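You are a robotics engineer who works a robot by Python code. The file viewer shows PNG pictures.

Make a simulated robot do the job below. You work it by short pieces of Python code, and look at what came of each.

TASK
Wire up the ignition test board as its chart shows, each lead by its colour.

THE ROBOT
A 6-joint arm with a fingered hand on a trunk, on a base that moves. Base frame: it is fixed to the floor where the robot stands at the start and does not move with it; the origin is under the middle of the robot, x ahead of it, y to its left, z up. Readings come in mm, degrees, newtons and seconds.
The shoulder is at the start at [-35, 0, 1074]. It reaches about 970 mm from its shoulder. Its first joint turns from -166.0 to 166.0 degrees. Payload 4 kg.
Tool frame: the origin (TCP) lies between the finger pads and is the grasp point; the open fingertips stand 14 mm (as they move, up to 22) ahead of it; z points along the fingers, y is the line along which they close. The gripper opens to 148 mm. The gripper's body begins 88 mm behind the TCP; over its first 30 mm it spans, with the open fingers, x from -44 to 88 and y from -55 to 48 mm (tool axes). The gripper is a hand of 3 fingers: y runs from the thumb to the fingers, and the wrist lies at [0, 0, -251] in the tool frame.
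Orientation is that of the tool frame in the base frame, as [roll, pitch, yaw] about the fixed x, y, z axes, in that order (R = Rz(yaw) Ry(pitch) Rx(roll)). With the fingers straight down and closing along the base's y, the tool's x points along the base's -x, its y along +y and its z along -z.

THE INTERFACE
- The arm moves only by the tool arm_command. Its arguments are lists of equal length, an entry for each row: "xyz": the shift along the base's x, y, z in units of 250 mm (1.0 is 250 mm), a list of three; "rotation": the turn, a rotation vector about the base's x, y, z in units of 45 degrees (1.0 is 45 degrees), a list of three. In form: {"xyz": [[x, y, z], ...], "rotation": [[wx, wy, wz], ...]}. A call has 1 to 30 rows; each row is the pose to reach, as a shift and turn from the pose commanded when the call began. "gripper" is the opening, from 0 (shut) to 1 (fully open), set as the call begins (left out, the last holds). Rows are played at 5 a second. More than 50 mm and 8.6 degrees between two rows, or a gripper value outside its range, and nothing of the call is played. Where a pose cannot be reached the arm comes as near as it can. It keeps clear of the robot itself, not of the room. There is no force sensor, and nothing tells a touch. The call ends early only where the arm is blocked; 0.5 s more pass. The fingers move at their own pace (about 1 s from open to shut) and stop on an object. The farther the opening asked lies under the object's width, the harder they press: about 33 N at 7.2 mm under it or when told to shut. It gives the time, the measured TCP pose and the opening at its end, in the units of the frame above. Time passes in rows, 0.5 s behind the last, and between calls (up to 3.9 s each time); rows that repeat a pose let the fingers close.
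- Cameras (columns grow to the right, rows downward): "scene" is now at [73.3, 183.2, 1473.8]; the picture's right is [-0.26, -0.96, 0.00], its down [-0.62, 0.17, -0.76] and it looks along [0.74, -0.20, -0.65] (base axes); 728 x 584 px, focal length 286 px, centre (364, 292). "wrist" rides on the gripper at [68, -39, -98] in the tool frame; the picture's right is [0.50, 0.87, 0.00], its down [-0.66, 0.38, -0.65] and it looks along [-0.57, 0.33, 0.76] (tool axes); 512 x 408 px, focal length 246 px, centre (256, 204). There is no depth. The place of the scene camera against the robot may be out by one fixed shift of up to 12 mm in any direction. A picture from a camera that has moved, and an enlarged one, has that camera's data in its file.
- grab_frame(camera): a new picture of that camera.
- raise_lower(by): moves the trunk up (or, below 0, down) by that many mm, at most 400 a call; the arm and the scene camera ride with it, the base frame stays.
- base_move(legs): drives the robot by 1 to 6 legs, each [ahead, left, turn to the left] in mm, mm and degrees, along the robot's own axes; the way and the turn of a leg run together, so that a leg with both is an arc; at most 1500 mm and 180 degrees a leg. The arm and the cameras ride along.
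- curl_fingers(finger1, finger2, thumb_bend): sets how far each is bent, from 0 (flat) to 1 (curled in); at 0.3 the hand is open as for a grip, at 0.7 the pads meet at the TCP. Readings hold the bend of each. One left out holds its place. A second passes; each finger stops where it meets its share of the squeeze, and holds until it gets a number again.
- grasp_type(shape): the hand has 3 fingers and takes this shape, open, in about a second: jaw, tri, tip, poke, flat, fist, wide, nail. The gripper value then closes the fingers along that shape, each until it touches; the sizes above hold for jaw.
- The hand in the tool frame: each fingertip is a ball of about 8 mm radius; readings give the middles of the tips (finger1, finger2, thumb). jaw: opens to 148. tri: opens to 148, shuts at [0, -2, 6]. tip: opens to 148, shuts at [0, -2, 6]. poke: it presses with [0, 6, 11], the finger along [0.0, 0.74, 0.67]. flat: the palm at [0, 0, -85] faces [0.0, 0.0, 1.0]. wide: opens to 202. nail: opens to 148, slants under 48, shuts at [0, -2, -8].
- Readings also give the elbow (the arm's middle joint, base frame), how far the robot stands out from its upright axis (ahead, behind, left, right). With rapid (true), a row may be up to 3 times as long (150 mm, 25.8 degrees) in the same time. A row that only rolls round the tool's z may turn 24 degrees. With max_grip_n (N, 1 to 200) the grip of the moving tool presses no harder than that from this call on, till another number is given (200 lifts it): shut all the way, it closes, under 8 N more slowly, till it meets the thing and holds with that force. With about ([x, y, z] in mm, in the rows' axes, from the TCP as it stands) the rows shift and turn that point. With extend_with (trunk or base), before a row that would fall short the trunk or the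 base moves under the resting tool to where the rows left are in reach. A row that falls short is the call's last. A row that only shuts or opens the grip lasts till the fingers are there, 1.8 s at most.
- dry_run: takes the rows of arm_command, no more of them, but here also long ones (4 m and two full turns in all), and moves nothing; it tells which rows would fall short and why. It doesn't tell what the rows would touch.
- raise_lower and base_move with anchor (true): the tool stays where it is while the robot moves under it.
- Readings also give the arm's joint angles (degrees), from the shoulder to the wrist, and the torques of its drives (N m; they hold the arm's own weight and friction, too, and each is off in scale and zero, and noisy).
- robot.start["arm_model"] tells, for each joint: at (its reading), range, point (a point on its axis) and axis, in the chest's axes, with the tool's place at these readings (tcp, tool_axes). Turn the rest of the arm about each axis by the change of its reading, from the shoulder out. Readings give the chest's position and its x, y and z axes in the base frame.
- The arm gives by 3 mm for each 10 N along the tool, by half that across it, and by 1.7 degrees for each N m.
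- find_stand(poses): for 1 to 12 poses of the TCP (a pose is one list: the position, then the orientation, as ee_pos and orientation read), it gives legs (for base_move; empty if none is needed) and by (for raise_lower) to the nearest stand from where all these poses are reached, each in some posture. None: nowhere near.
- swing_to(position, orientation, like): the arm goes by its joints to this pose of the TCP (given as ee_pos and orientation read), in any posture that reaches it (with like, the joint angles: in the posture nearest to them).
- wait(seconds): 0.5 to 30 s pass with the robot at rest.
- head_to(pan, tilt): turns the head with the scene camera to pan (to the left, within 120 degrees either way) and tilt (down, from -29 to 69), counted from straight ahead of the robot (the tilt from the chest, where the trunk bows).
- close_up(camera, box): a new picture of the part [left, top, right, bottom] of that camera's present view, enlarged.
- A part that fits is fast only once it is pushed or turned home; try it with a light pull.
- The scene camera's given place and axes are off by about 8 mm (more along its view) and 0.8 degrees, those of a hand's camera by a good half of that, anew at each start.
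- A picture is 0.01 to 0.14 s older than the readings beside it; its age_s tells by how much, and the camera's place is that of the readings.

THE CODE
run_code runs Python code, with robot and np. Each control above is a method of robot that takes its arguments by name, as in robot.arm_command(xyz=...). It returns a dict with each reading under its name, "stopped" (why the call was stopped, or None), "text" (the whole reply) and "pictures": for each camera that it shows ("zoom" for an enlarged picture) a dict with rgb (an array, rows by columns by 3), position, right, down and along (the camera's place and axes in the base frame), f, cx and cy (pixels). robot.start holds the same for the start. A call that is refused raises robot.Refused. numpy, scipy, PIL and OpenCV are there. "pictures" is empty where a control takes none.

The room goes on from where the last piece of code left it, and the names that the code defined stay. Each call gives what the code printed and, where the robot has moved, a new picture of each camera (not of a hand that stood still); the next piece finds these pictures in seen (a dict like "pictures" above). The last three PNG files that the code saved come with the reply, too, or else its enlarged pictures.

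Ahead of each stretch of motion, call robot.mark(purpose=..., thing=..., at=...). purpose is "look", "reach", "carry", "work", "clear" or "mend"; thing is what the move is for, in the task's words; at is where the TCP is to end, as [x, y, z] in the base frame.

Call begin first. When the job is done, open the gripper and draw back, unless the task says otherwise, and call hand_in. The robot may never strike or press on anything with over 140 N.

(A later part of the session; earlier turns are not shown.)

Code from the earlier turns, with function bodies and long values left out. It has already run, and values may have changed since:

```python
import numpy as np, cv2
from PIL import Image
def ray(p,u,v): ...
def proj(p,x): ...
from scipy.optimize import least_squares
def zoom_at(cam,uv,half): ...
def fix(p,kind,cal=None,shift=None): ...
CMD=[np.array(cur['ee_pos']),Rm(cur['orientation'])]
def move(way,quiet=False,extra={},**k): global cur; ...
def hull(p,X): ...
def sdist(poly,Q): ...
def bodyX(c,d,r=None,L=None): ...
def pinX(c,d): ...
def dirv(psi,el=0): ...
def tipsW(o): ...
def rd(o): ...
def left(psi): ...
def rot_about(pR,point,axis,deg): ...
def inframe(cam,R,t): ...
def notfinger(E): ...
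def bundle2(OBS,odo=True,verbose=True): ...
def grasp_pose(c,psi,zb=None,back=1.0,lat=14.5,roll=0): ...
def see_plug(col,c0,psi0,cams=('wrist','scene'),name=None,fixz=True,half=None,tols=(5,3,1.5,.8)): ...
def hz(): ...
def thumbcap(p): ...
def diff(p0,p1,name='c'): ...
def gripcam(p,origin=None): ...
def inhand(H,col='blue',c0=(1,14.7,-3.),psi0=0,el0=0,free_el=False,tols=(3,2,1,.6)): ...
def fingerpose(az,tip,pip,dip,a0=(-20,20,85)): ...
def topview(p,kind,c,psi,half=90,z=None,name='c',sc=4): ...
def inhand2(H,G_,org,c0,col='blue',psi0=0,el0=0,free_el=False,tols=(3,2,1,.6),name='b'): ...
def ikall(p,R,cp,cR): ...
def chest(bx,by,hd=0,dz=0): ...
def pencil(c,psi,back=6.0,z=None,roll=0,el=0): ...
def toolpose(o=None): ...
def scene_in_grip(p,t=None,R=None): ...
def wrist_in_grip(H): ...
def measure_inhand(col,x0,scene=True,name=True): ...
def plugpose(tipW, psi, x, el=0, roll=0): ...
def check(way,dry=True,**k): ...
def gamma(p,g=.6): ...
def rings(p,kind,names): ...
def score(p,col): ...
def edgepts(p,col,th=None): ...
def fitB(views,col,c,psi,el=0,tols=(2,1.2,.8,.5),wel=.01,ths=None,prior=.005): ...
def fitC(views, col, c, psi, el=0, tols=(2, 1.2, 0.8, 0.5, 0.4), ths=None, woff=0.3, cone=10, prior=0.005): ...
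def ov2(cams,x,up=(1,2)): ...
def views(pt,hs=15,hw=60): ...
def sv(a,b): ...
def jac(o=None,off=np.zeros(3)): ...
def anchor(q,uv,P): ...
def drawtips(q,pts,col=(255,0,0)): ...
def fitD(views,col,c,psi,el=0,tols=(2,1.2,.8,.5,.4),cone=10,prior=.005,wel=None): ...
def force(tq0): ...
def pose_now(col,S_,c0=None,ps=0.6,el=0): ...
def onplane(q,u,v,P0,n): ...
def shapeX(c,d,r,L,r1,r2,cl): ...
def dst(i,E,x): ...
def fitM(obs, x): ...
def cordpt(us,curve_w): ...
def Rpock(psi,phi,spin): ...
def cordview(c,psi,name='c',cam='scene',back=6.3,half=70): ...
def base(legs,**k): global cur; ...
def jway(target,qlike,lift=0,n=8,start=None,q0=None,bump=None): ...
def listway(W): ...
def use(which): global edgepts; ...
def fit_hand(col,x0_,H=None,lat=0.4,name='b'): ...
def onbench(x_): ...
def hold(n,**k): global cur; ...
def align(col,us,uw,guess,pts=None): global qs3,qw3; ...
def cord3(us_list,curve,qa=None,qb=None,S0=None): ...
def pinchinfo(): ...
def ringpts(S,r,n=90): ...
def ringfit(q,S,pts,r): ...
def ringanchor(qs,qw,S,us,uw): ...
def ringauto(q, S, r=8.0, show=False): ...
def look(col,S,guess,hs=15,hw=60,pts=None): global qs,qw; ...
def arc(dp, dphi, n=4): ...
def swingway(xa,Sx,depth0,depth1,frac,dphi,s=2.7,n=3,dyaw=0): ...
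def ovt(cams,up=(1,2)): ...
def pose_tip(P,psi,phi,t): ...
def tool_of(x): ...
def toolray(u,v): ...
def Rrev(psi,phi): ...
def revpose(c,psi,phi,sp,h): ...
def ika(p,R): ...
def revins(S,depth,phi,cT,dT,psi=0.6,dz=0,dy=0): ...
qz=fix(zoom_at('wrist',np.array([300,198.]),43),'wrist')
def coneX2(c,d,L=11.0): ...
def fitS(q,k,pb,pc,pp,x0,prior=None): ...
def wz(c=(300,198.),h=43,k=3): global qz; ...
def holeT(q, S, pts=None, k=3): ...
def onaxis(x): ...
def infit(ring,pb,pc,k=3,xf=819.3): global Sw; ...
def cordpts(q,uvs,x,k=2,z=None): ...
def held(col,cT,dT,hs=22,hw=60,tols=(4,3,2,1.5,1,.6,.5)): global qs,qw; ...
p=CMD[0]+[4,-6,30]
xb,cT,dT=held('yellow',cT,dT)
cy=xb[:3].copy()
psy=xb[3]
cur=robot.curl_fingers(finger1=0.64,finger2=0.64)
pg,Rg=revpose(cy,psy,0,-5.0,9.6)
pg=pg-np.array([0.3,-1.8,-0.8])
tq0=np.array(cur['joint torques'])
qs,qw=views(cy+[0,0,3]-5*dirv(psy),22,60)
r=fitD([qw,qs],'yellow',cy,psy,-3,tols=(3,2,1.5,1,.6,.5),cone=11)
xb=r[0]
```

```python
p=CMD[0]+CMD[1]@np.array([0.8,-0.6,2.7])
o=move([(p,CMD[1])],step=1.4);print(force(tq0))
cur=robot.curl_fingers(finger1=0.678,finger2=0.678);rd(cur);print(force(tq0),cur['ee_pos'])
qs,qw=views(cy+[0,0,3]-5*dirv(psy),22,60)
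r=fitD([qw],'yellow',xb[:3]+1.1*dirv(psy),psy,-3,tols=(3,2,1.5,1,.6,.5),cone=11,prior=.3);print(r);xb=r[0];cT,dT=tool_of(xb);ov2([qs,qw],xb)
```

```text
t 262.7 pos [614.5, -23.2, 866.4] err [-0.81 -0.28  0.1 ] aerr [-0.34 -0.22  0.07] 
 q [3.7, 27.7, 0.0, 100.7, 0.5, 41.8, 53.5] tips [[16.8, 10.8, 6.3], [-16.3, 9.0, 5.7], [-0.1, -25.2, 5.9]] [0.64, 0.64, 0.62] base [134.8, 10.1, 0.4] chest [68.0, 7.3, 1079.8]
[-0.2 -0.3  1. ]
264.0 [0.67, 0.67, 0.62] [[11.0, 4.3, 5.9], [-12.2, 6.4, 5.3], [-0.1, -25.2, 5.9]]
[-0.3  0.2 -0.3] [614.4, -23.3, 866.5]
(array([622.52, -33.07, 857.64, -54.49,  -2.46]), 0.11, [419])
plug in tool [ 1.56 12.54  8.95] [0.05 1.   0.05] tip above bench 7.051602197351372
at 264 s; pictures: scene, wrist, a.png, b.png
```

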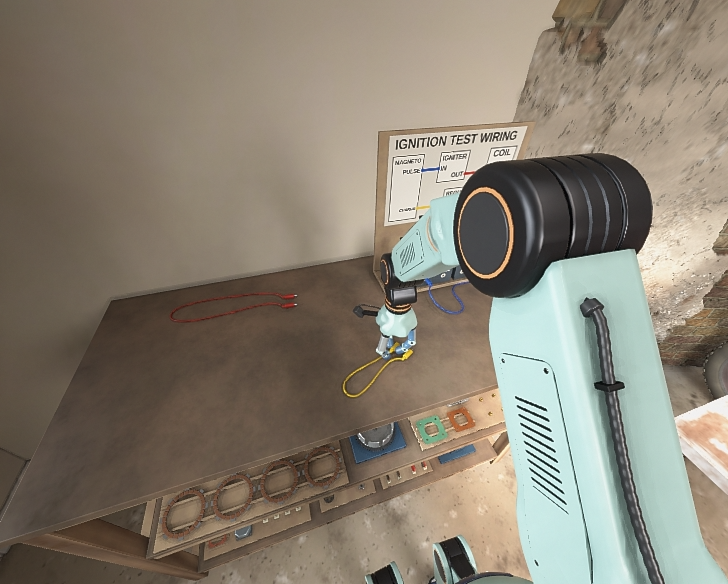

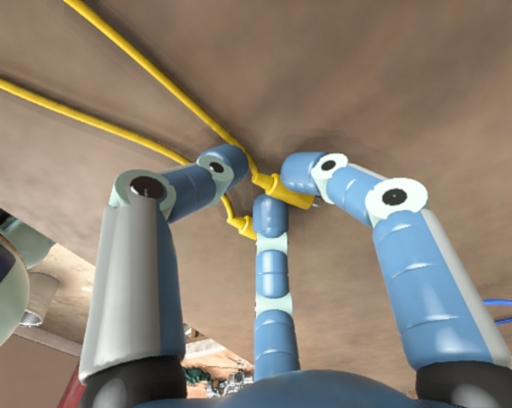

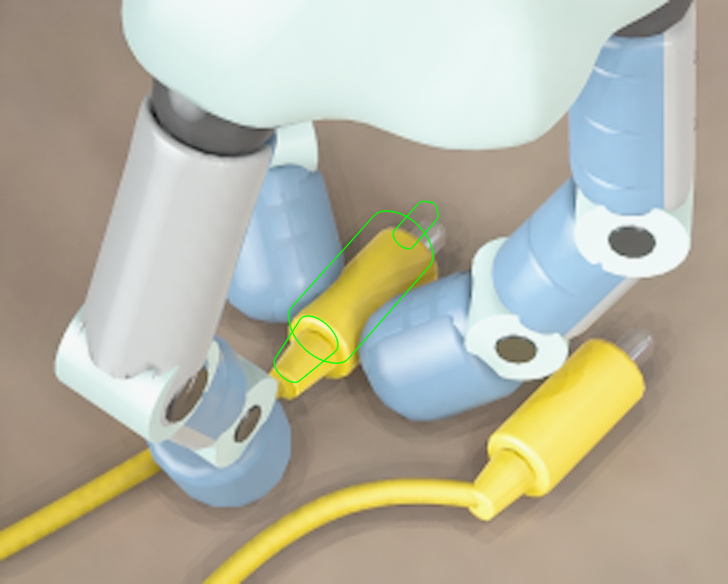

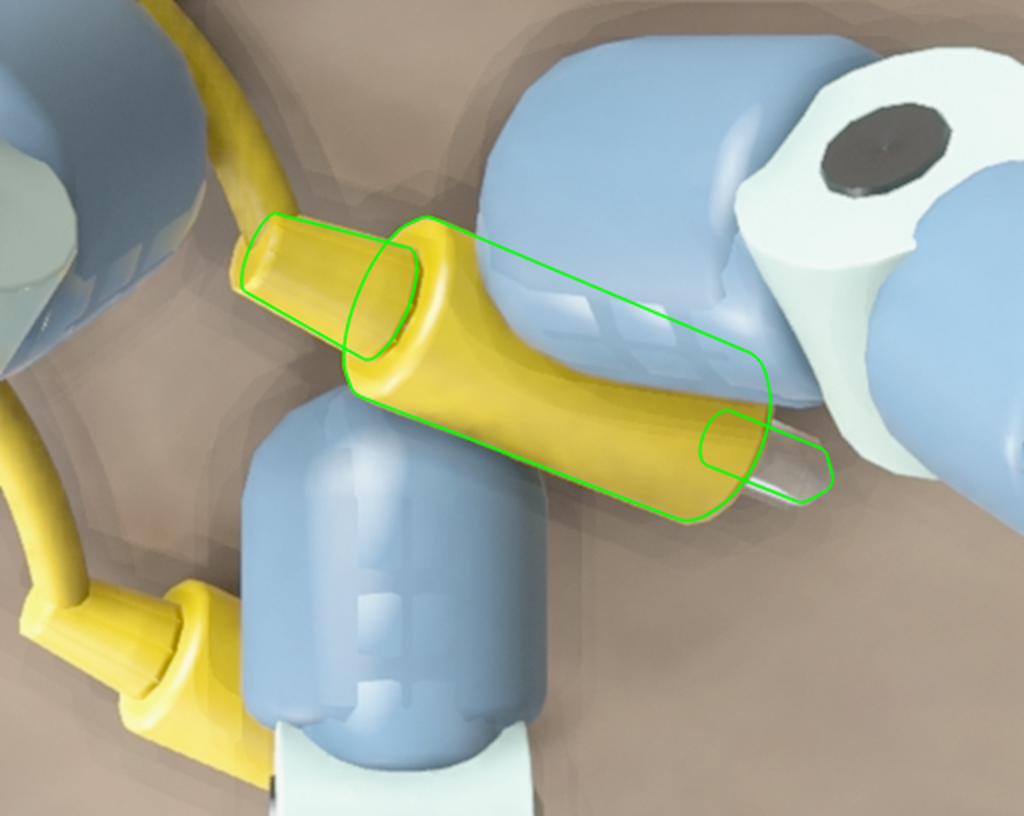

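```python
robot.mark(purpose='carry',thing='first yellow plug to MAGNETO CHARGE',at=[775.,-275.,899.])
p0=CMD[0].copy()
o=move([(p0+[0,0,1.5],CMD[1]),(p0+[0,0,4],CMD[1]),(p0+[0,0,9],CMD[1]),(p0+[2,-3,22],CMD[1])],step=5)
xb,cT,dT=held('yellow',cT,dT)
```

```text
t 265.6 pos [617.5, -27.9, 888.0] err [ 0.19 -1.98 -0.3 ] aerr [-0.34 -0.22  0.07] 
 q [4.1, 25.9, 0.0, 99.6, 0.6, 44.7, 53.2] tips [[12.2, 7.0, 5.4], [-12.2, 6.4, 5.3], [-0.1, -25.2, 5.9]] [0.67, 0.67, 0.62] base [134.8, 10.1, 0.4] chest [68.0, 7.4, 1079.8]
(array([623.75, -37.36, 878.18, -58.71,  -4.09]), 0.16, [354, 254])
plug in tool [ 0.15 11.27  9.9 ] [-0.02  1.    0.08] tip above bench 26.9507073375554
at 266 s; pictures: scene, wrist, a.png, b.png
```

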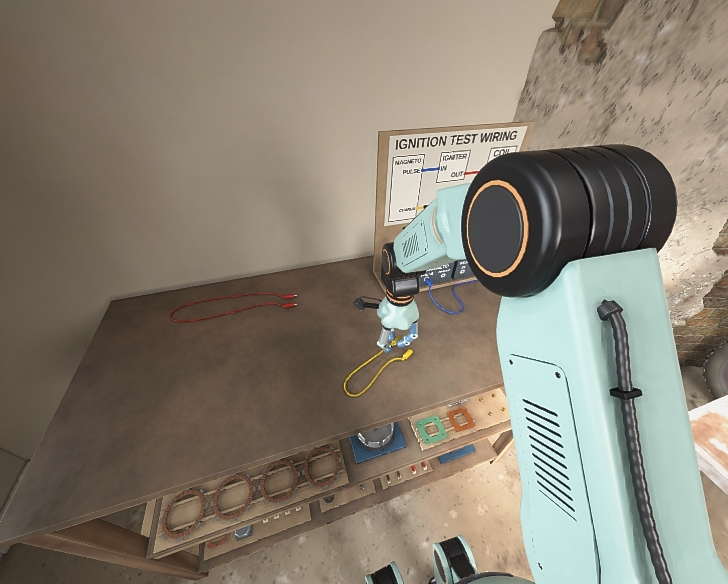

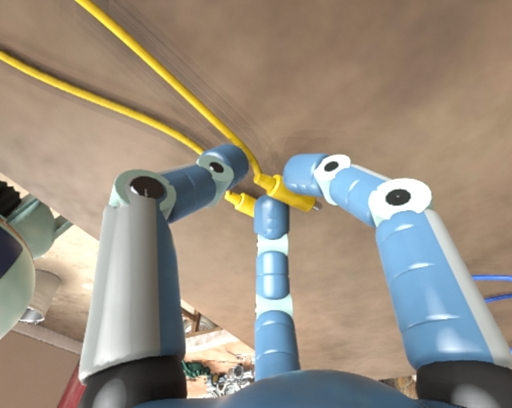

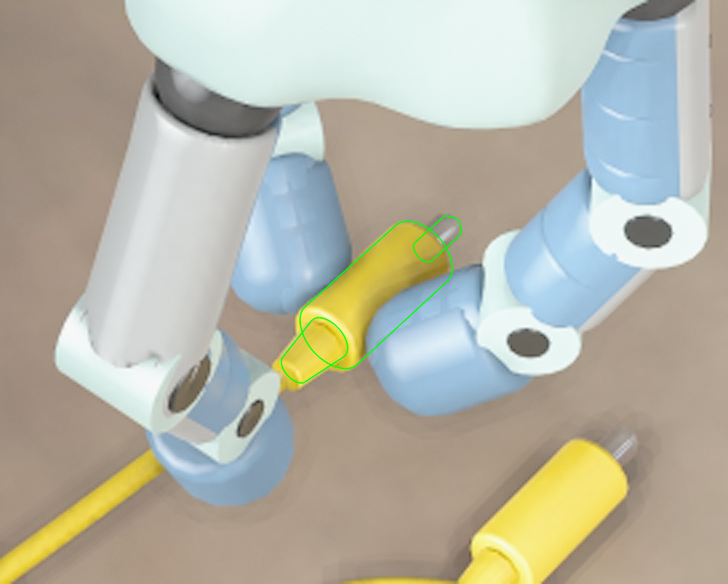

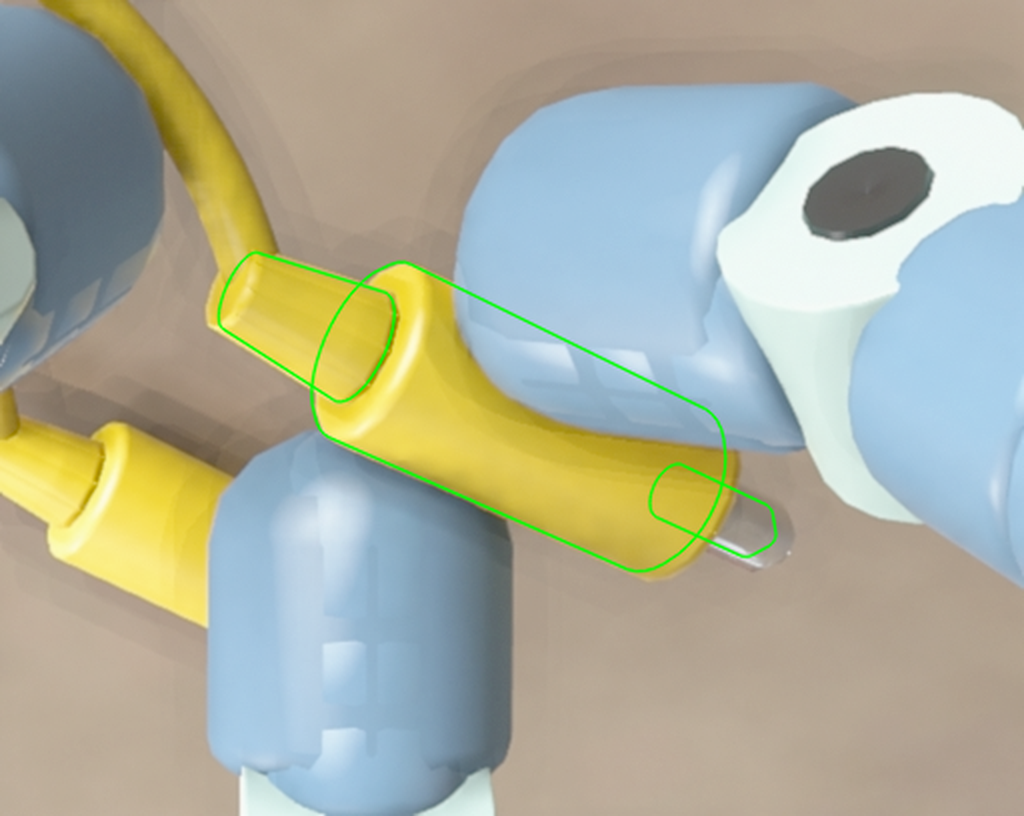

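```python
r=fitD([qw],'yellow',xb[:3]+0.5*dirv(xb[3]),xb[3]+1,xb[4]+1,tols=(1.5,1,.6,.5),cone=11,prior=.3);print(r);cT,dT=tool_of(r[0])
Sc=np.array([819.9,-275.4,890.8])
p,R=revins(Sc,-9,8,cT,dT);p=p-[-0.5,-1.3,-0.5]
w=[(np.array([650,-90,910.]),Rrev(-48,2)),(np.array([715,-215,918.]),Rrev(-20,6)),(p+[-14,2,3],Rrev(-2,8)),(p,R)]
check(w,step=24,astep=6,dry=False)
o=move(w,step=24,astep=6)
wz((292,198),52)
qs,_=views(Sc-[25,0,0],18,60);Image.fromarray(gamma(qs)).save('a.png')
```

```text
(array([624.33, -37.1 , 879.15, -56.87,  -1.36]), 0.1, [423])
plug in tool [ 0.78 11.37  8.93] [0.01 1.   0.03] tip above bench 29.008450608837734
q min [  5.  26.  37.   1.  46. -27.   0.] max [25. 58. 98.  8. 69. 50.  0.] end [ 25.  58.  37.   8.  69. -27.   0.] maxstep 8.143735185271112
t 268.9 pos [776.8, -276.8, 896.4] err [-0.04 -1.3   0.25] aerr [-0.2  0.1 -0. ] 
 q [24.7, 57.6, 0.0, 37.2, 7.6, 69.2, -26.8] tips [[12.2, 7.0, 5.4], [-12.2, 6.4, 5.3], [-0.1, -25.2, 5.9]] [0.67, 0.67, 0.62] base [134.8, 10.1, 0.4] chest [68.0, 7.4, 1079.8]
at 269 s; pictures: scene, wrist, b.png, a.png
```

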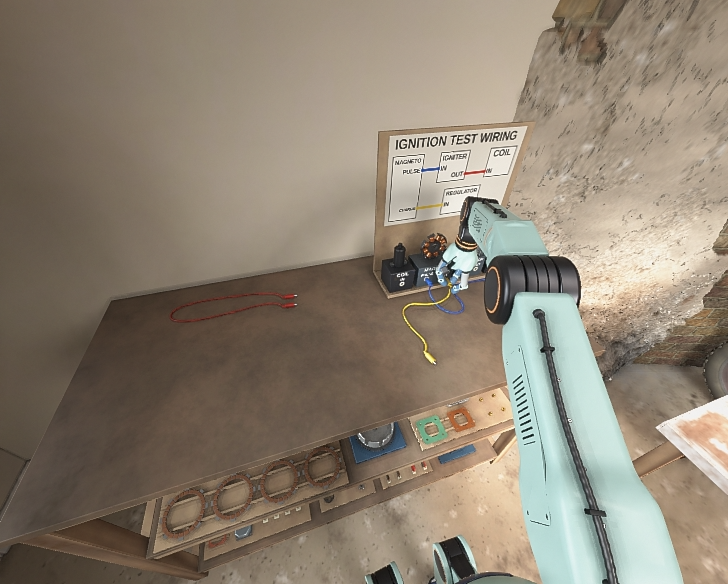

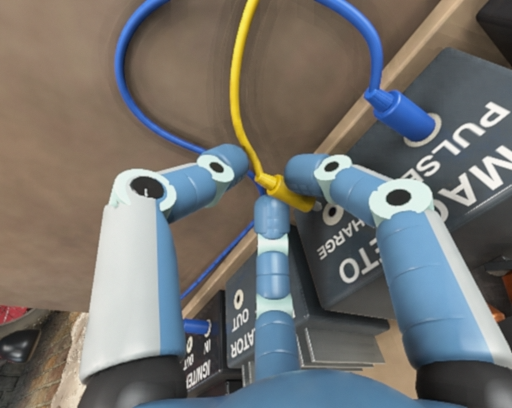

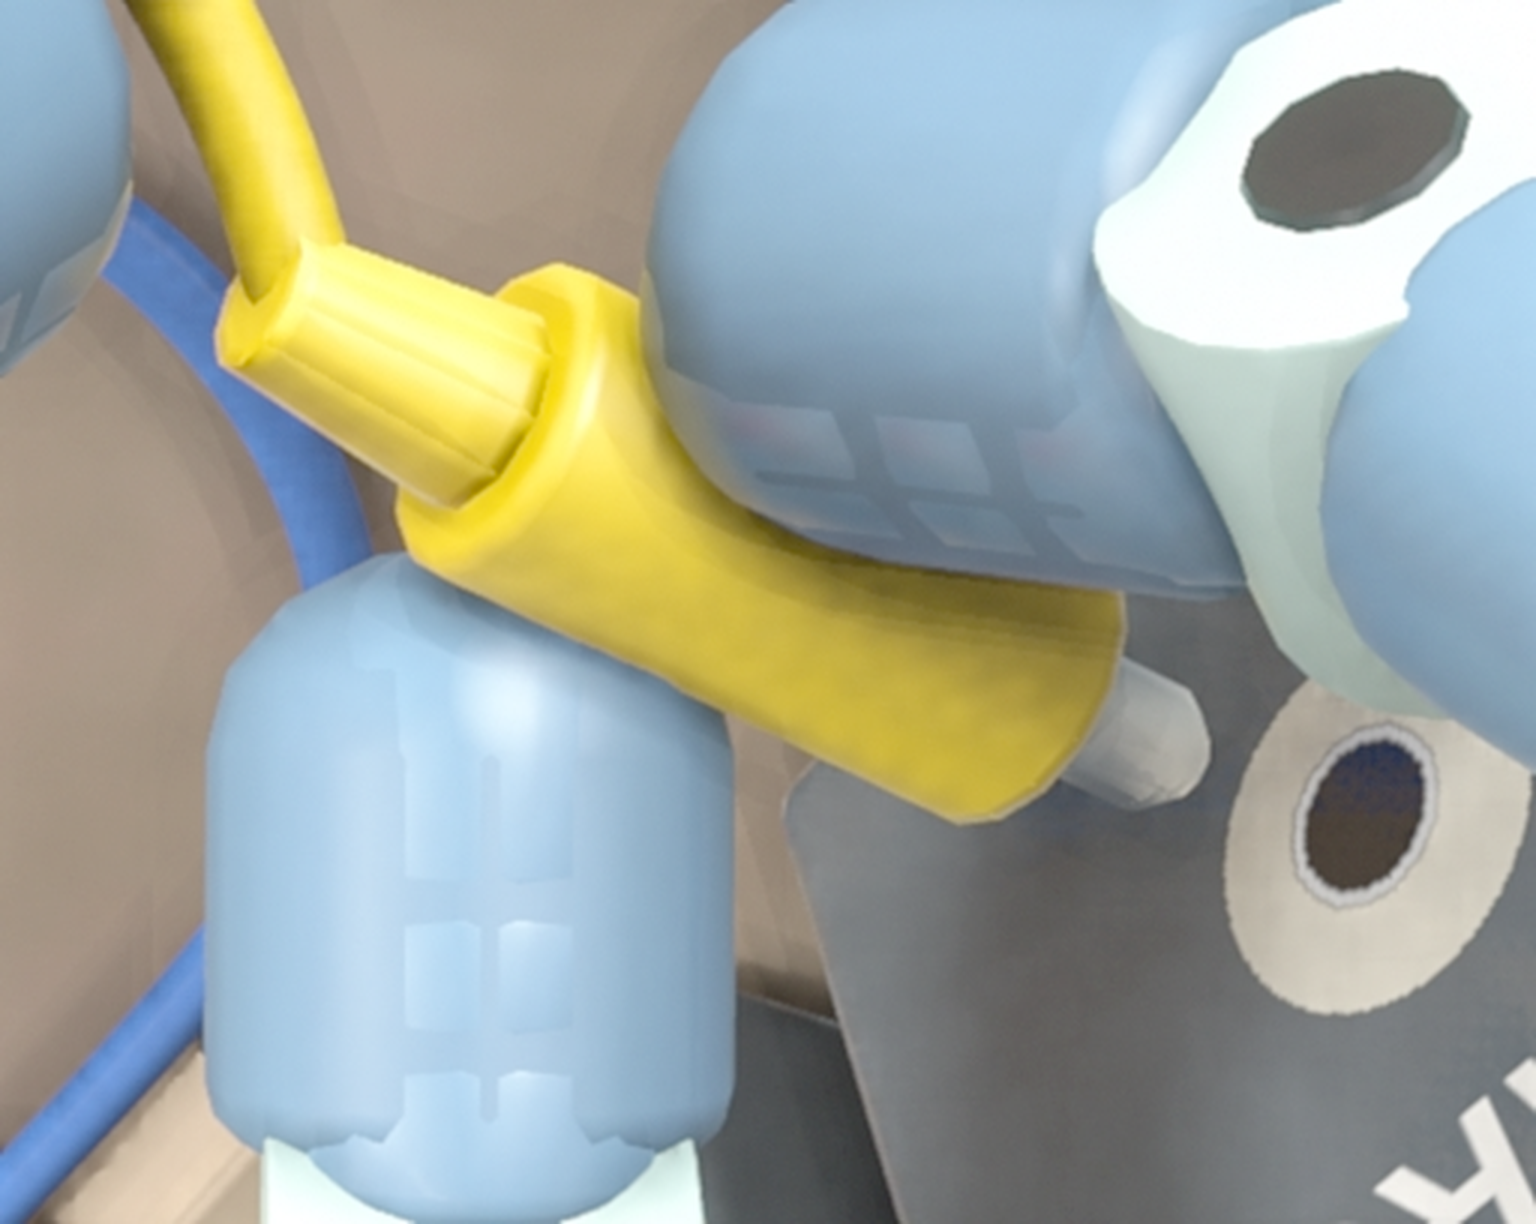

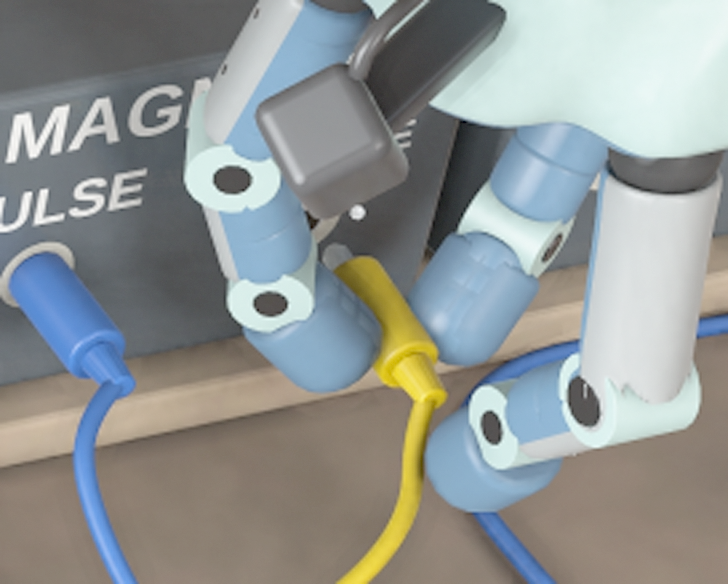

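```python
pb=[(497,295),(525,272),(558,263),(600,280),(638,298),(398,487),(397,520),(412,555),(560,632),(725,715),(850,771),(960,824),(1000,817),(1045,792),(1085,740),(1115,680),(1126,630),(1123,596)]
pc=[(345,244),(420,270),(495,295),(240,277),(220,310),(218,362),(300,421),(395,483)]
pp=[(1125,657),(1185,685),(1145,810),(1100,795),(1062,775)]
t,Rt=toolpose();d=Rt@dT;x0=np.r_[t+Rt@cT,np.degrees(np.arctan2(d[1],d[0])),np.degrees(np.arcsin(d[2]))]
o_,d_=ray(qz,1366/3,816/3);Sw=o_+d_*(819.9-o_[0])/d_[0];print('S',Sw)
x,fu=fitS(qz,3,pb,pc,pp,x0);print('free',x,np.sqrt((fu**2).mean()).round(3),Rt.T@(x[:3]-t),'tip-S',x[:3]+22.2*dirv(x[3],x[4])-Sw)
for zz in (8,9,10):
    x,fu=fitS(qz,3,pb,pc,pp,x0,prior=lambda x:[(Rt.T@(x[:3]-t))[2]-zz]);print(zz,x,np.sqrt((fu**2).mean()).round(3),Rt.T@(x[:3]-t),Rt.T@dirv(x[3],x[4]),'tip-S',x[:3]+22.2*dirv(x[3],x[4])-Sw)
# depth check from the PULSE socket seen in the same frame
fw=fix(robot.grab_frame(camera='wrist')['pictures']['wrist'],'wrist');q2=fix(zoom_at('wrist',np.array([380,170.]),85),'wrist')
a=ringauto(q2,Sw);b=ringauto(q2,Sw+[-0.6,60,0]);print(a,b,proj(q2,Sw+[-0.6,60,0]))
for u in (a[0],b[0]):
    o2,d2=ray(q2,*u);print(o2+d2*(819.6-o2[0])/d2[0])
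```

```text
S [ 819.9  -274.52  891.11]
free [ 787.6  -273.3   891.73   -4.97   -0.7 ] 0.317 [ 3.4  10.09  6.1 ] tip-S [-10.19  -0.71   0.35]
8 [ 788.79 -274.35  890.08   -3.56    1.81] 0.321 [ 2.35 11.03  7.91] [-0.07  0.99  0.11] tip-S [-8.97 -1.21 -0.33]
9 [ 789.41 -274.9   889.2    -2.73    3.26] 0.331 [ 1.79 11.52  8.86] [-0.06  1.    0.08] tip-S [-8.35 -1.44 -0.65]
10 [ 790.05 -275.46  888.32   -1.74    4.98] 0.346 [ 1.22 12.02  9.82] [-0.04  1.    0.05] tip-S [-7.75 -1.62 -0.87]
(array([112.87, 331.51]), (49, np.float64(0.51))) (array([381.24,  84.52]), (44, np.float64(0.92))) [376.26  87.09]
[ 819.6  -274.48  891.7 ]
[ 819.6  -213.85  891.14]
at 269 s; pictures: 896_zoom.png
```

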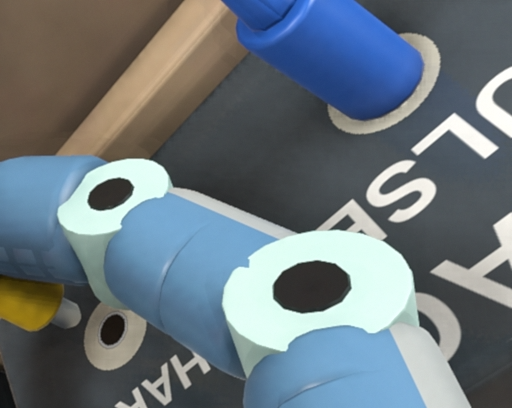

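```python
x,fu=fitS(qz,3,pb,pc,[],x0,prior=lambda x:[(Rt.T@(x[:3]-t))[2]-9.2]);print(x,np.sqrt((fu**2).mean()));cT,dT=tool_of(x)
Tw=x[:3]+22.2*dirv(x[3],x[4]);print(Tw-Sw)
off=CMD[0]-np.array(cur['ee_pos'])
p,R=rot_about((CMD[0],CMD[1]),Tw+off,[0,0,1],2);p=p+(Sw+[-0.8,0,0]-Tw)
o=move([(p,R)],step=3,astep=2.5)
wz((292,198),52);tq0=np.array(cur['joint torques'])
```

```text
[ 789.54 -275.05  889.01   -2.9     3.18] 0.24350466755116082
plug in tool [ 1.64 11.62  9.07] [-0.06  0.99  0.08] tip above bench 40.67800753276981
[-8.22 -1.66 -0.87]
t 269.9 pos [782.7, -275.4, 898.9] err [-1.61 -0.34  1.88] aerr [-0.3  -0.01 -0.3 ] 
 q [24.5, 60.3, 0.0, 31.5, 7.6, 72.2, -27.9] tips [[12.2, 7.0, 5.4], [-12.2, 6.4, 5.3], [-0.1, -25.2, 5.9]] [0.67, 0.67, 0.62] base [134.8, 10.2, 0.4] chest [67.9, 7.4, 1079.8]
at 270 s; pictures: scene, wrist, b.png
```

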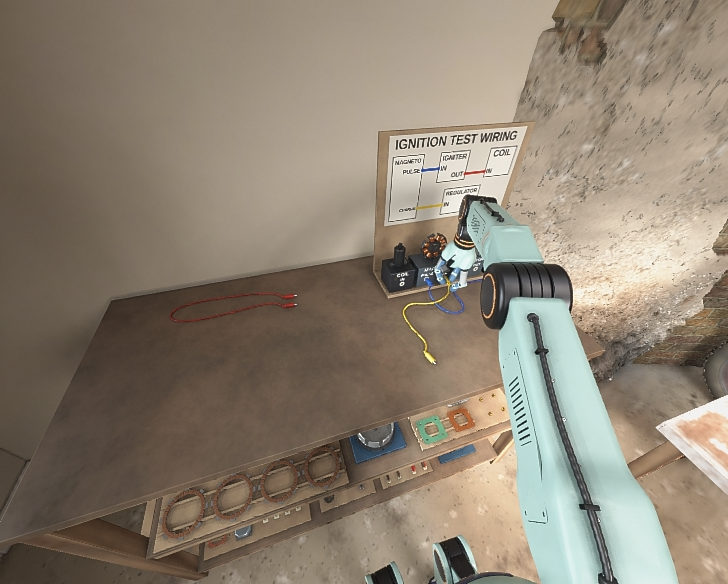

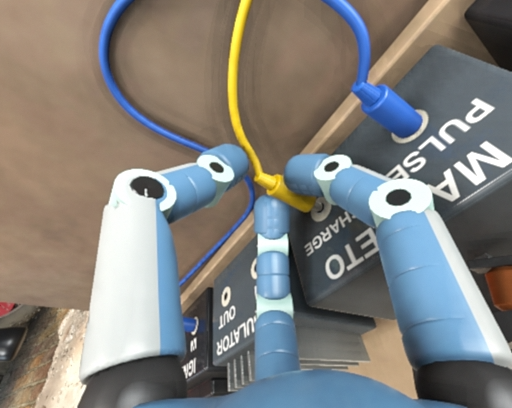

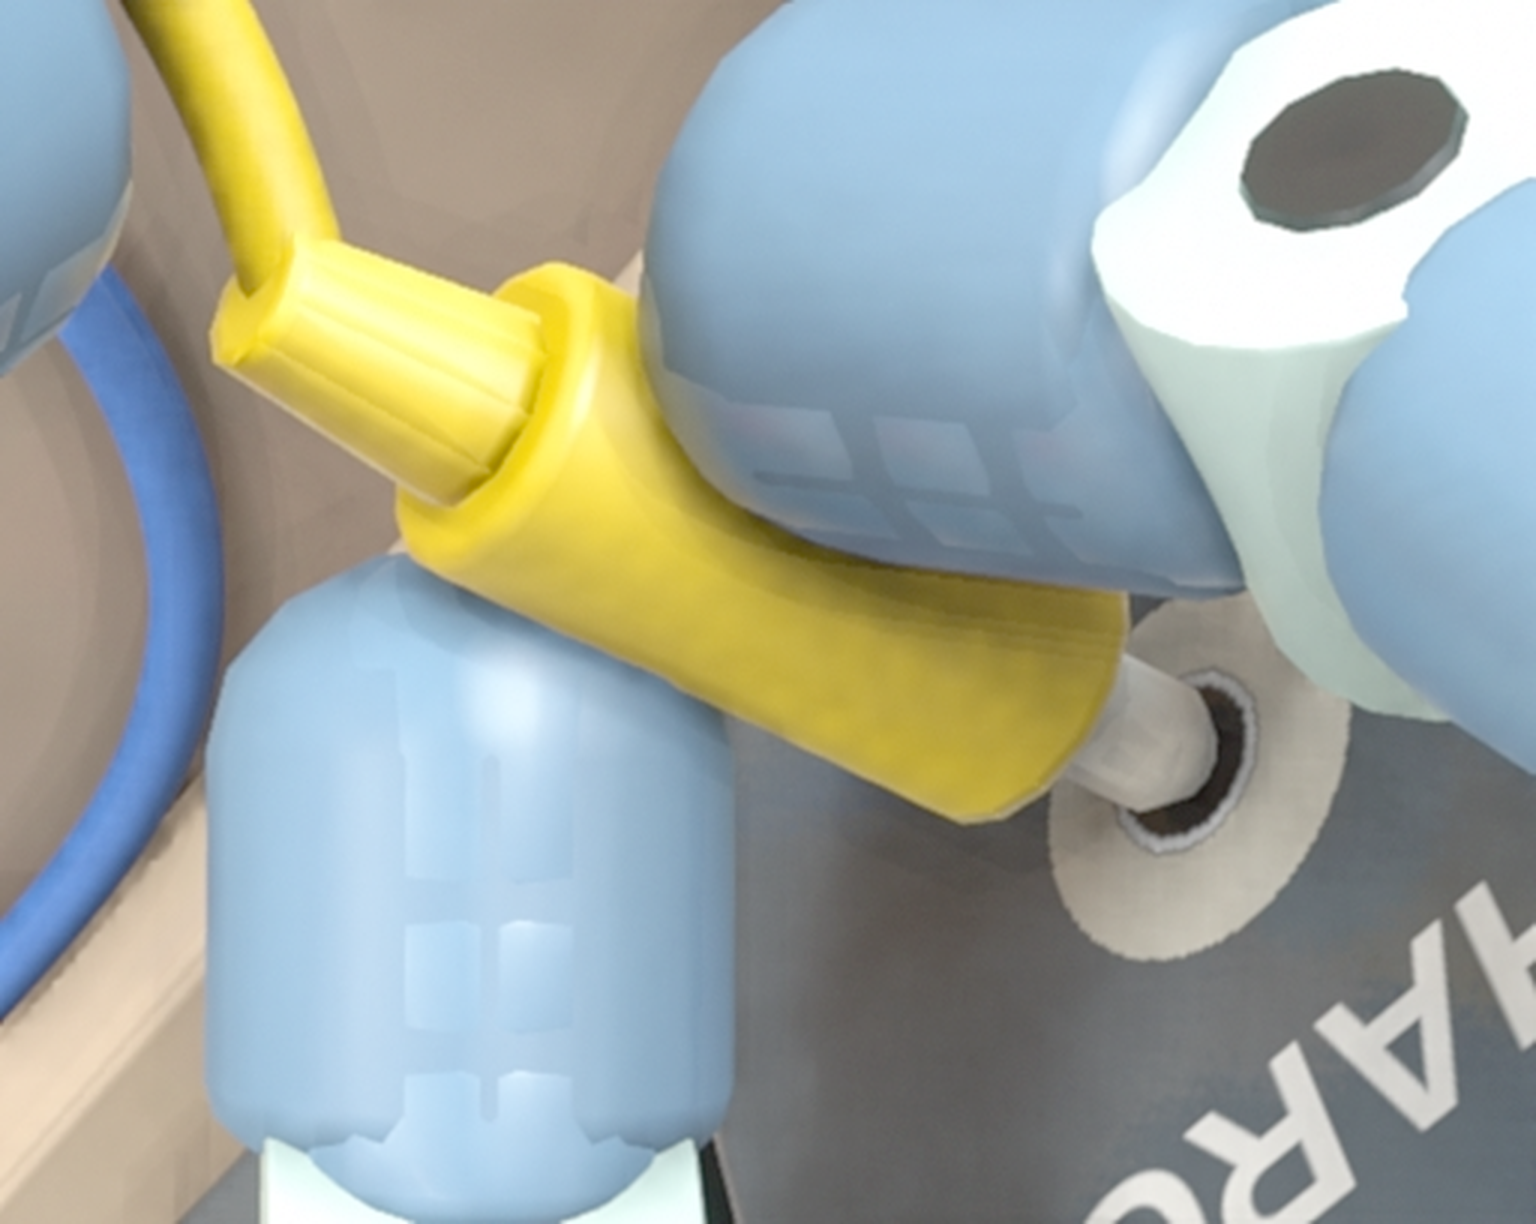

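```python
o_,d_=ray(qz,1188/3,761/3);Sw2=o_+d_*(819.9-o_[0])/d_[0];t,Rt=toolpose();print(Sw2,'tip-S',t+Rt@(cT+22.2*dT)-Sw2)
# ring size as a depth cue
def ringdepth(q,S):
    o_,d_=ray(q,*ringauto(q,S)[0]);return o_,d_
ringp=np.array([(1052,800),(1049,850),(1062,905),(1095,947),(1150,962),(1210,948),(1265,905),(1315,830),(1343,760),(1350,710),(1170,603),(1135,635)],float)/3
for dx in (-3,-1.5,0,1.5,3):
    S_=o_+d_*(819.9+dx-o_[0])/d_[0];b=ringfit(qz,S_,ringp,8.0);print(dx,np.sqrt((b[1]**2).mean()).round(2))
```

```text
[ 819.9  -274.57  890.16] tip-S [-2.34  0.82  2.64]
-3 0.74
-1.5 0.93
0 1.46
1.5 2.09
3 2.7
at 270 s; pictures: none, as the robot has not moved
```

```python
Sw=Sw2
p1=CMD[0]+[1.7,-0.7,-1.7];off=CMD[0]-np.array(cur['ee_pos'])
p2,R2=rot_about((p1+[1.8,0,0],CMD[1]),Sw+[-25,0,1]+off,left(0.6),-1.5)
robot.mark(purpose='work',thing='first yellow plug into MAGNETO CHARGE',at=list(map(float,p2)))
o=move([(p1,CMD[1]),(p2,R2)],step=2,astep=2)
print(force(tq0));wz((292,198),52)
```

```text
t 271.2 pos [787.5, -276.5, 894.5] err [-0.15 -0.74 -0.59] aerr [-0.15 -0.01 -0.3 ] 
 q [24.7, 59.7, 0.0, 33.3, 8.5, 69.9, -28.5] tips [[11.6, 5.8, 5.0], [-12.3, 6.1, 5.3], [-0.1, -25.2, 5.9]] [0.67, 0.68, 0.62] base [134.8, 10.1, 0.4] chest [67.8, 7.3, 1079.8]
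[ 1.6 -0.3  0.9]
at 271 s; pictures: scene, wrist, b.png
```

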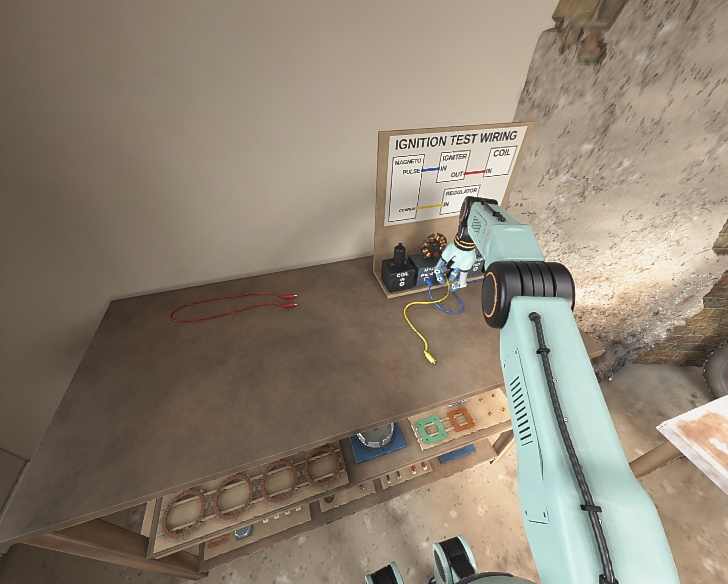

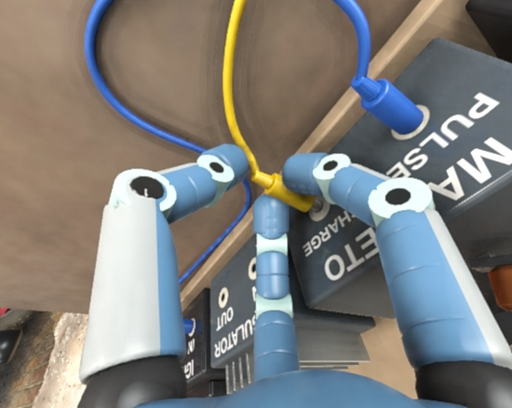

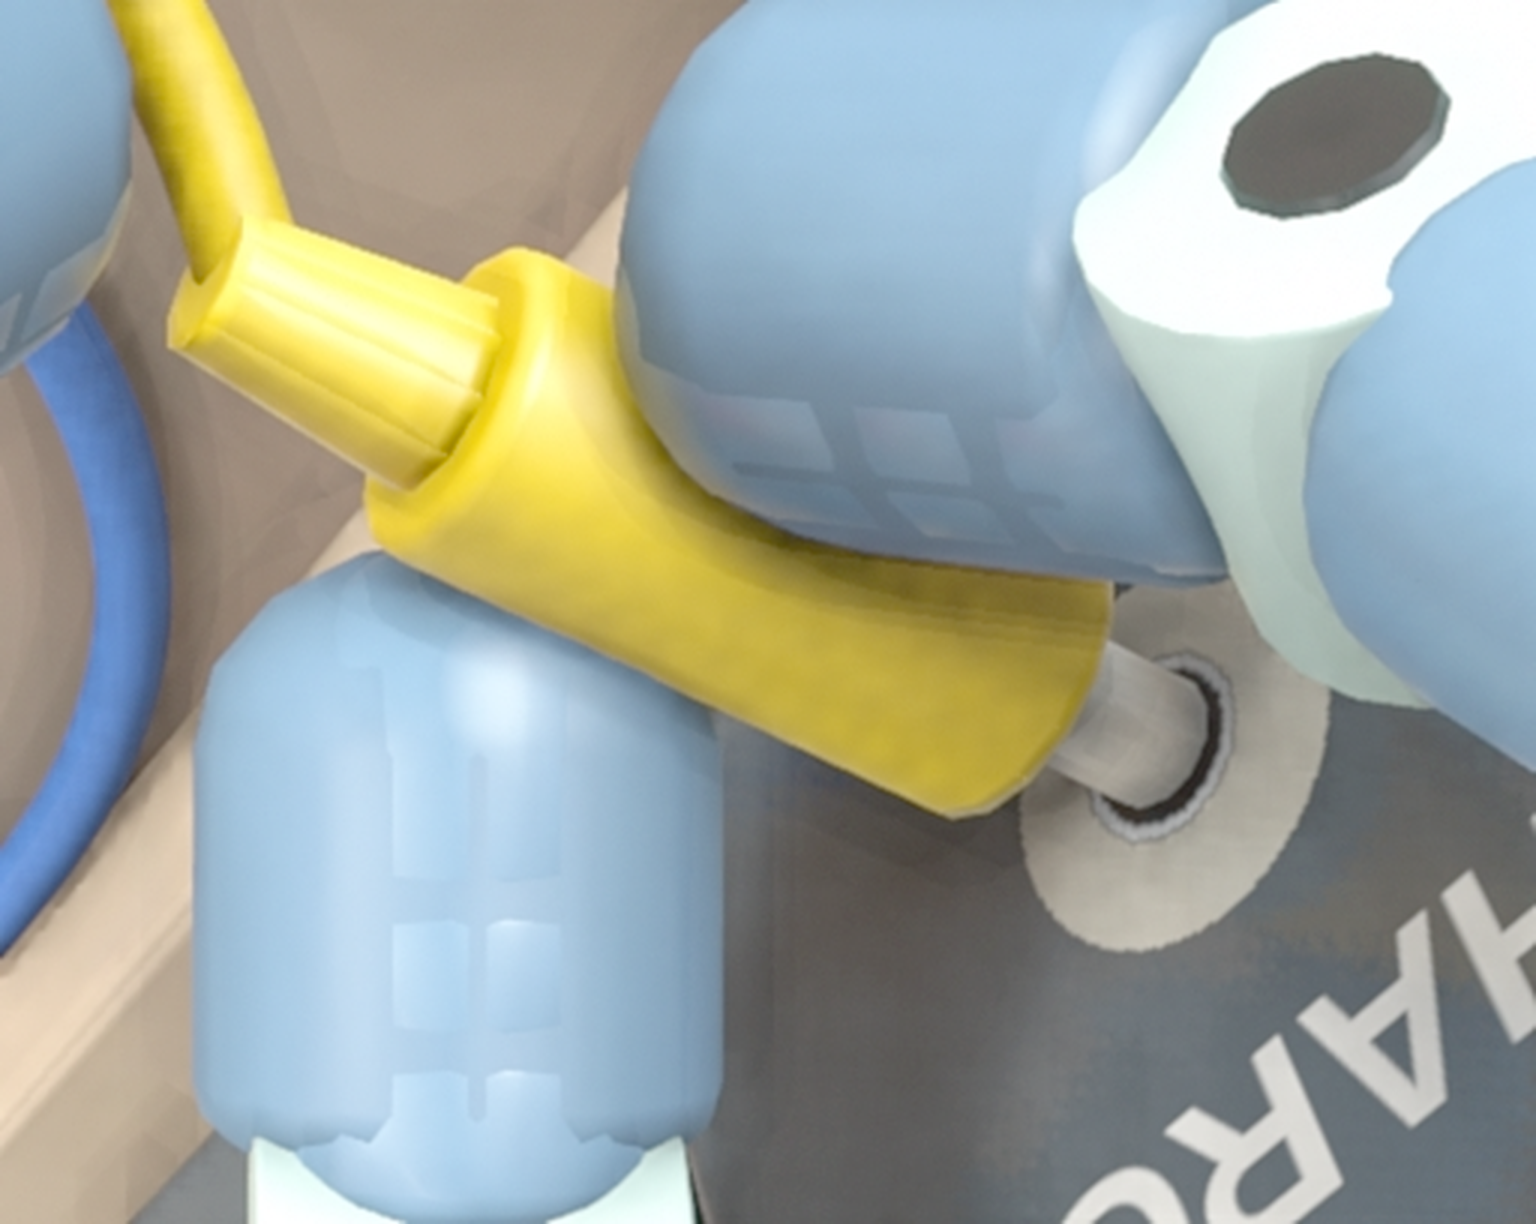

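```python
def fitA(q,col,x0,prior=None,tols=(2,1.2,.8,.5,.35)):
    E=edgepts(q,col);x=np.array(x0,float)
    E=E[np.linalg.norm(E-proj(q,x[:3]),axis=1)<30*q['f']/((x[:3]-q['position'])@q['along'])]
    def dist(E,x):
        d=dirv(x[3],x[4]);sc=q['f']/((x[:3]-q['position'])@q['along'])
        return np.minimum(sdist(hull(q,bodyX(x[:3],d)),E),sdist(hull(q,coneX2(x[:3],d)),E))/sc
    for tol in tols:
        Q=E[np.abs(dist(E,x))<tol];w=np.sqrt(20/len(Q))
        f=lambda x:np.r_[dist(Q,x)*w,prior(x) if prior else []]
        s=least_squares(f,x,loss='soft_l1',f_scale=.2*w,x_scale=[1,1,1,2,2]);x=s.x
    return x,np.sqrt((dist(Q,x)**2).mean()).round(3),len(Q)
def ovz(q,x,k=3,name='b'):
    im=cv2.resize(gamma(q),None,fx=k,fy=k,interpolation=cv2.INTER_LANCZOS4);d=dirv(x[3],x[4])
    for X in (bodyX(x[:3],d),pinX(x[:3],d),coneX2(x[:3],d)): cv2.polylines(im,[((hull(q,X)*k-.5)*16).round().astype(np.int32)],True,(0,255,0),1,cv2.LINE_AA,4)
    cv2.polylines(im,[((np.array([proj(q,p) for p in ringpts(Sw,8)])*k-.5)*16).round().astype(np.int32)],True,(255,0,255),1,cv2.LINE_AA,4)
    Image.fromarray(im).save(name+'.png')
def insock(col,xf,x0=None,k=2,ring=None):
    global Sw,xs
    b=ringauto(qz,Sw) if ring is None else ringfit(qz,Sw,np.array(ring,float),8.0)
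    if b[0] is not None:
        o_,d_=ray(qz,*b[0]);Sw=o_+d_*(xf-o_[0])/d_[0]
    t,Rt=toolpose()
    if x0 is None: d=Rt@dT;x0=np.r_[t+Rt@cT,np.degrees(np.arctan2(d[1],d[0])),np.degrees(np.arcsin(d[2]))]
    x,e,n=fitA(qz,col,x0,prior=lambda x:onaxis(x)*.5);xs=x
    print('S',Sw.round(1),b[1],'plug',x,e,n,'tip-S',x[:3]+22.2*dirv(x[3],x[4])-Sw)
    print('tips-S',(tipsW(cur)-Sw).round(1).tolist(),'cone end',x[:3]-24*dirv(x[3],x[4])-Sw);ovz(qz,x,k);return tool_of(x)
cT,dT=insock('yellow',819.9);print('cone end in tool',cT-24*dT)
```

```text
S [ 819.9 -274.1  892.3] (36, np.float64(0.86)) plug [ 800.97 -275.94  886.84    6.17   15.63] 0.114 501 tip-S [2.32 0.5  0.49]
tips-S [[-26.3, 9.5, -1.8], [-25.0, -14.4, -2.0], [-56.3, -3.4, -7.8]] cone end [-41.91  -4.28 -11.96]
plug in tool [ 0.05 12.03  9.78] [ 0.06  0.99 -0.11] tip above bench 43.40676917067583
cone end in tool [ -1.49 -11.78  12.36]
at 271 s; pictures: b.png
```

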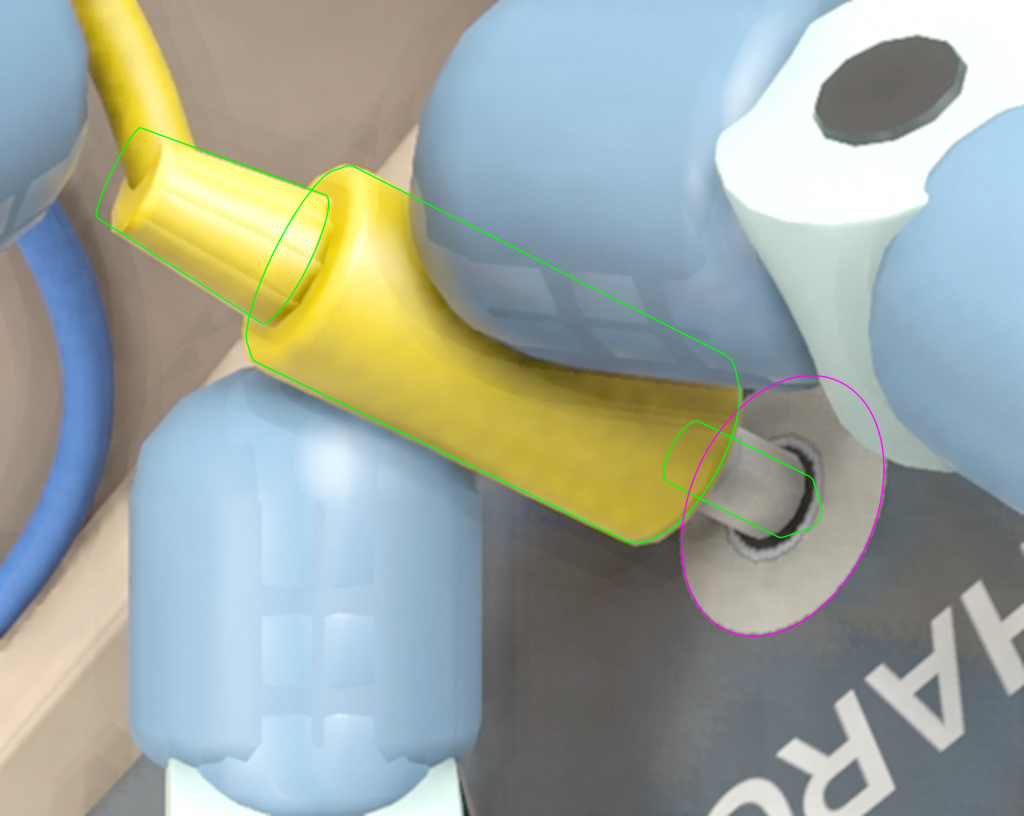

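```python
pb=[(462,283),(490,258),(522,247),(565,264),(612,289),(364,475),(366,510),(383,545),(540,622),(715,706),(850,770),(952,818),(990,808),(1030,778),(1070,725),(1100,665),(1112,610)]
pc=[(292,222),(380,252),(460,283),(190,265),(172,300),(168,346),(260,406),(362,469)]
o_,d_=ray(qz,1163/3,747/3);t,Rt=toolpose()
for xf in (817.5,818.7,819.9,821):
    Sw=o_+d_*(xf-o_[0])/d_[0]
    x,fu=fitS(qz,3,pb,pc,[],np.r_[Sw-20*dirv(0,5),0,5],prior=onaxis);d=dirv(x[3],x[4])
    print(xf,x,np.sqrt((fu**2).mean()).round(3),'tip-S',x[:3]+22.2*d-Sw,'tool',Rt.T@(x[:3]-t),'cone end',Rt.T@(x[:3]-24*d-t))
```

```text
817.5 [ 795.01 -270.92  894.89   -4.66   -3.18] 0.275 tip-S [-0.4  -0.04 -0.39] tool [5.28 7.69 0.87] cone end [  8.18 -15.55  -4.38]
818.7 [ 796.39 -272.07  893.1    -3.57   -1.02] 0.219 tip-S [-0.15 -0.03 -0.21] tool [4.08 8.71 2.86] cone end [  6.53 -14.76  -1.51]
819.9 [ 798.   -273.4   891.01   -2.01    1.96] 0.189 tip-S [ 0.27 -0.03 -0.01] tool [2.68 9.9  5.19] cone end [  4.49 -13.83   2.04]
821 [ 799.34 -274.53  889.25   -0.71    4.39] 0.205 tip-S [0.47 0.01 0.22] tool [ 1.51 10.88  7.14] cone end [  2.77 -12.99   5.  ]
at 271 s; pictures: none, as the robot has not moved
```

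```python
cur=robot.curl_fingers(thumb_bend=0.652);rd(cur);print(force(tq0),cur['ee_pos'])
wz((288,196),54)
qs,_=views(Sc-[25,0,0],18,60);Image.fromarray(gamma(qs)).save('a.png')
```

```text
272.0 [0.67, 0.66, 0.65] [[10.3, 8.1, 6.7], [-11.8, 9.8, 6.6], [0.6, -13.2, 3.9]]
[ 0.3 -0.6 -0.6] [787.9, -277.1, 894.6]
at 272 s; pictures: scene, wrist, b.png, a.png
```

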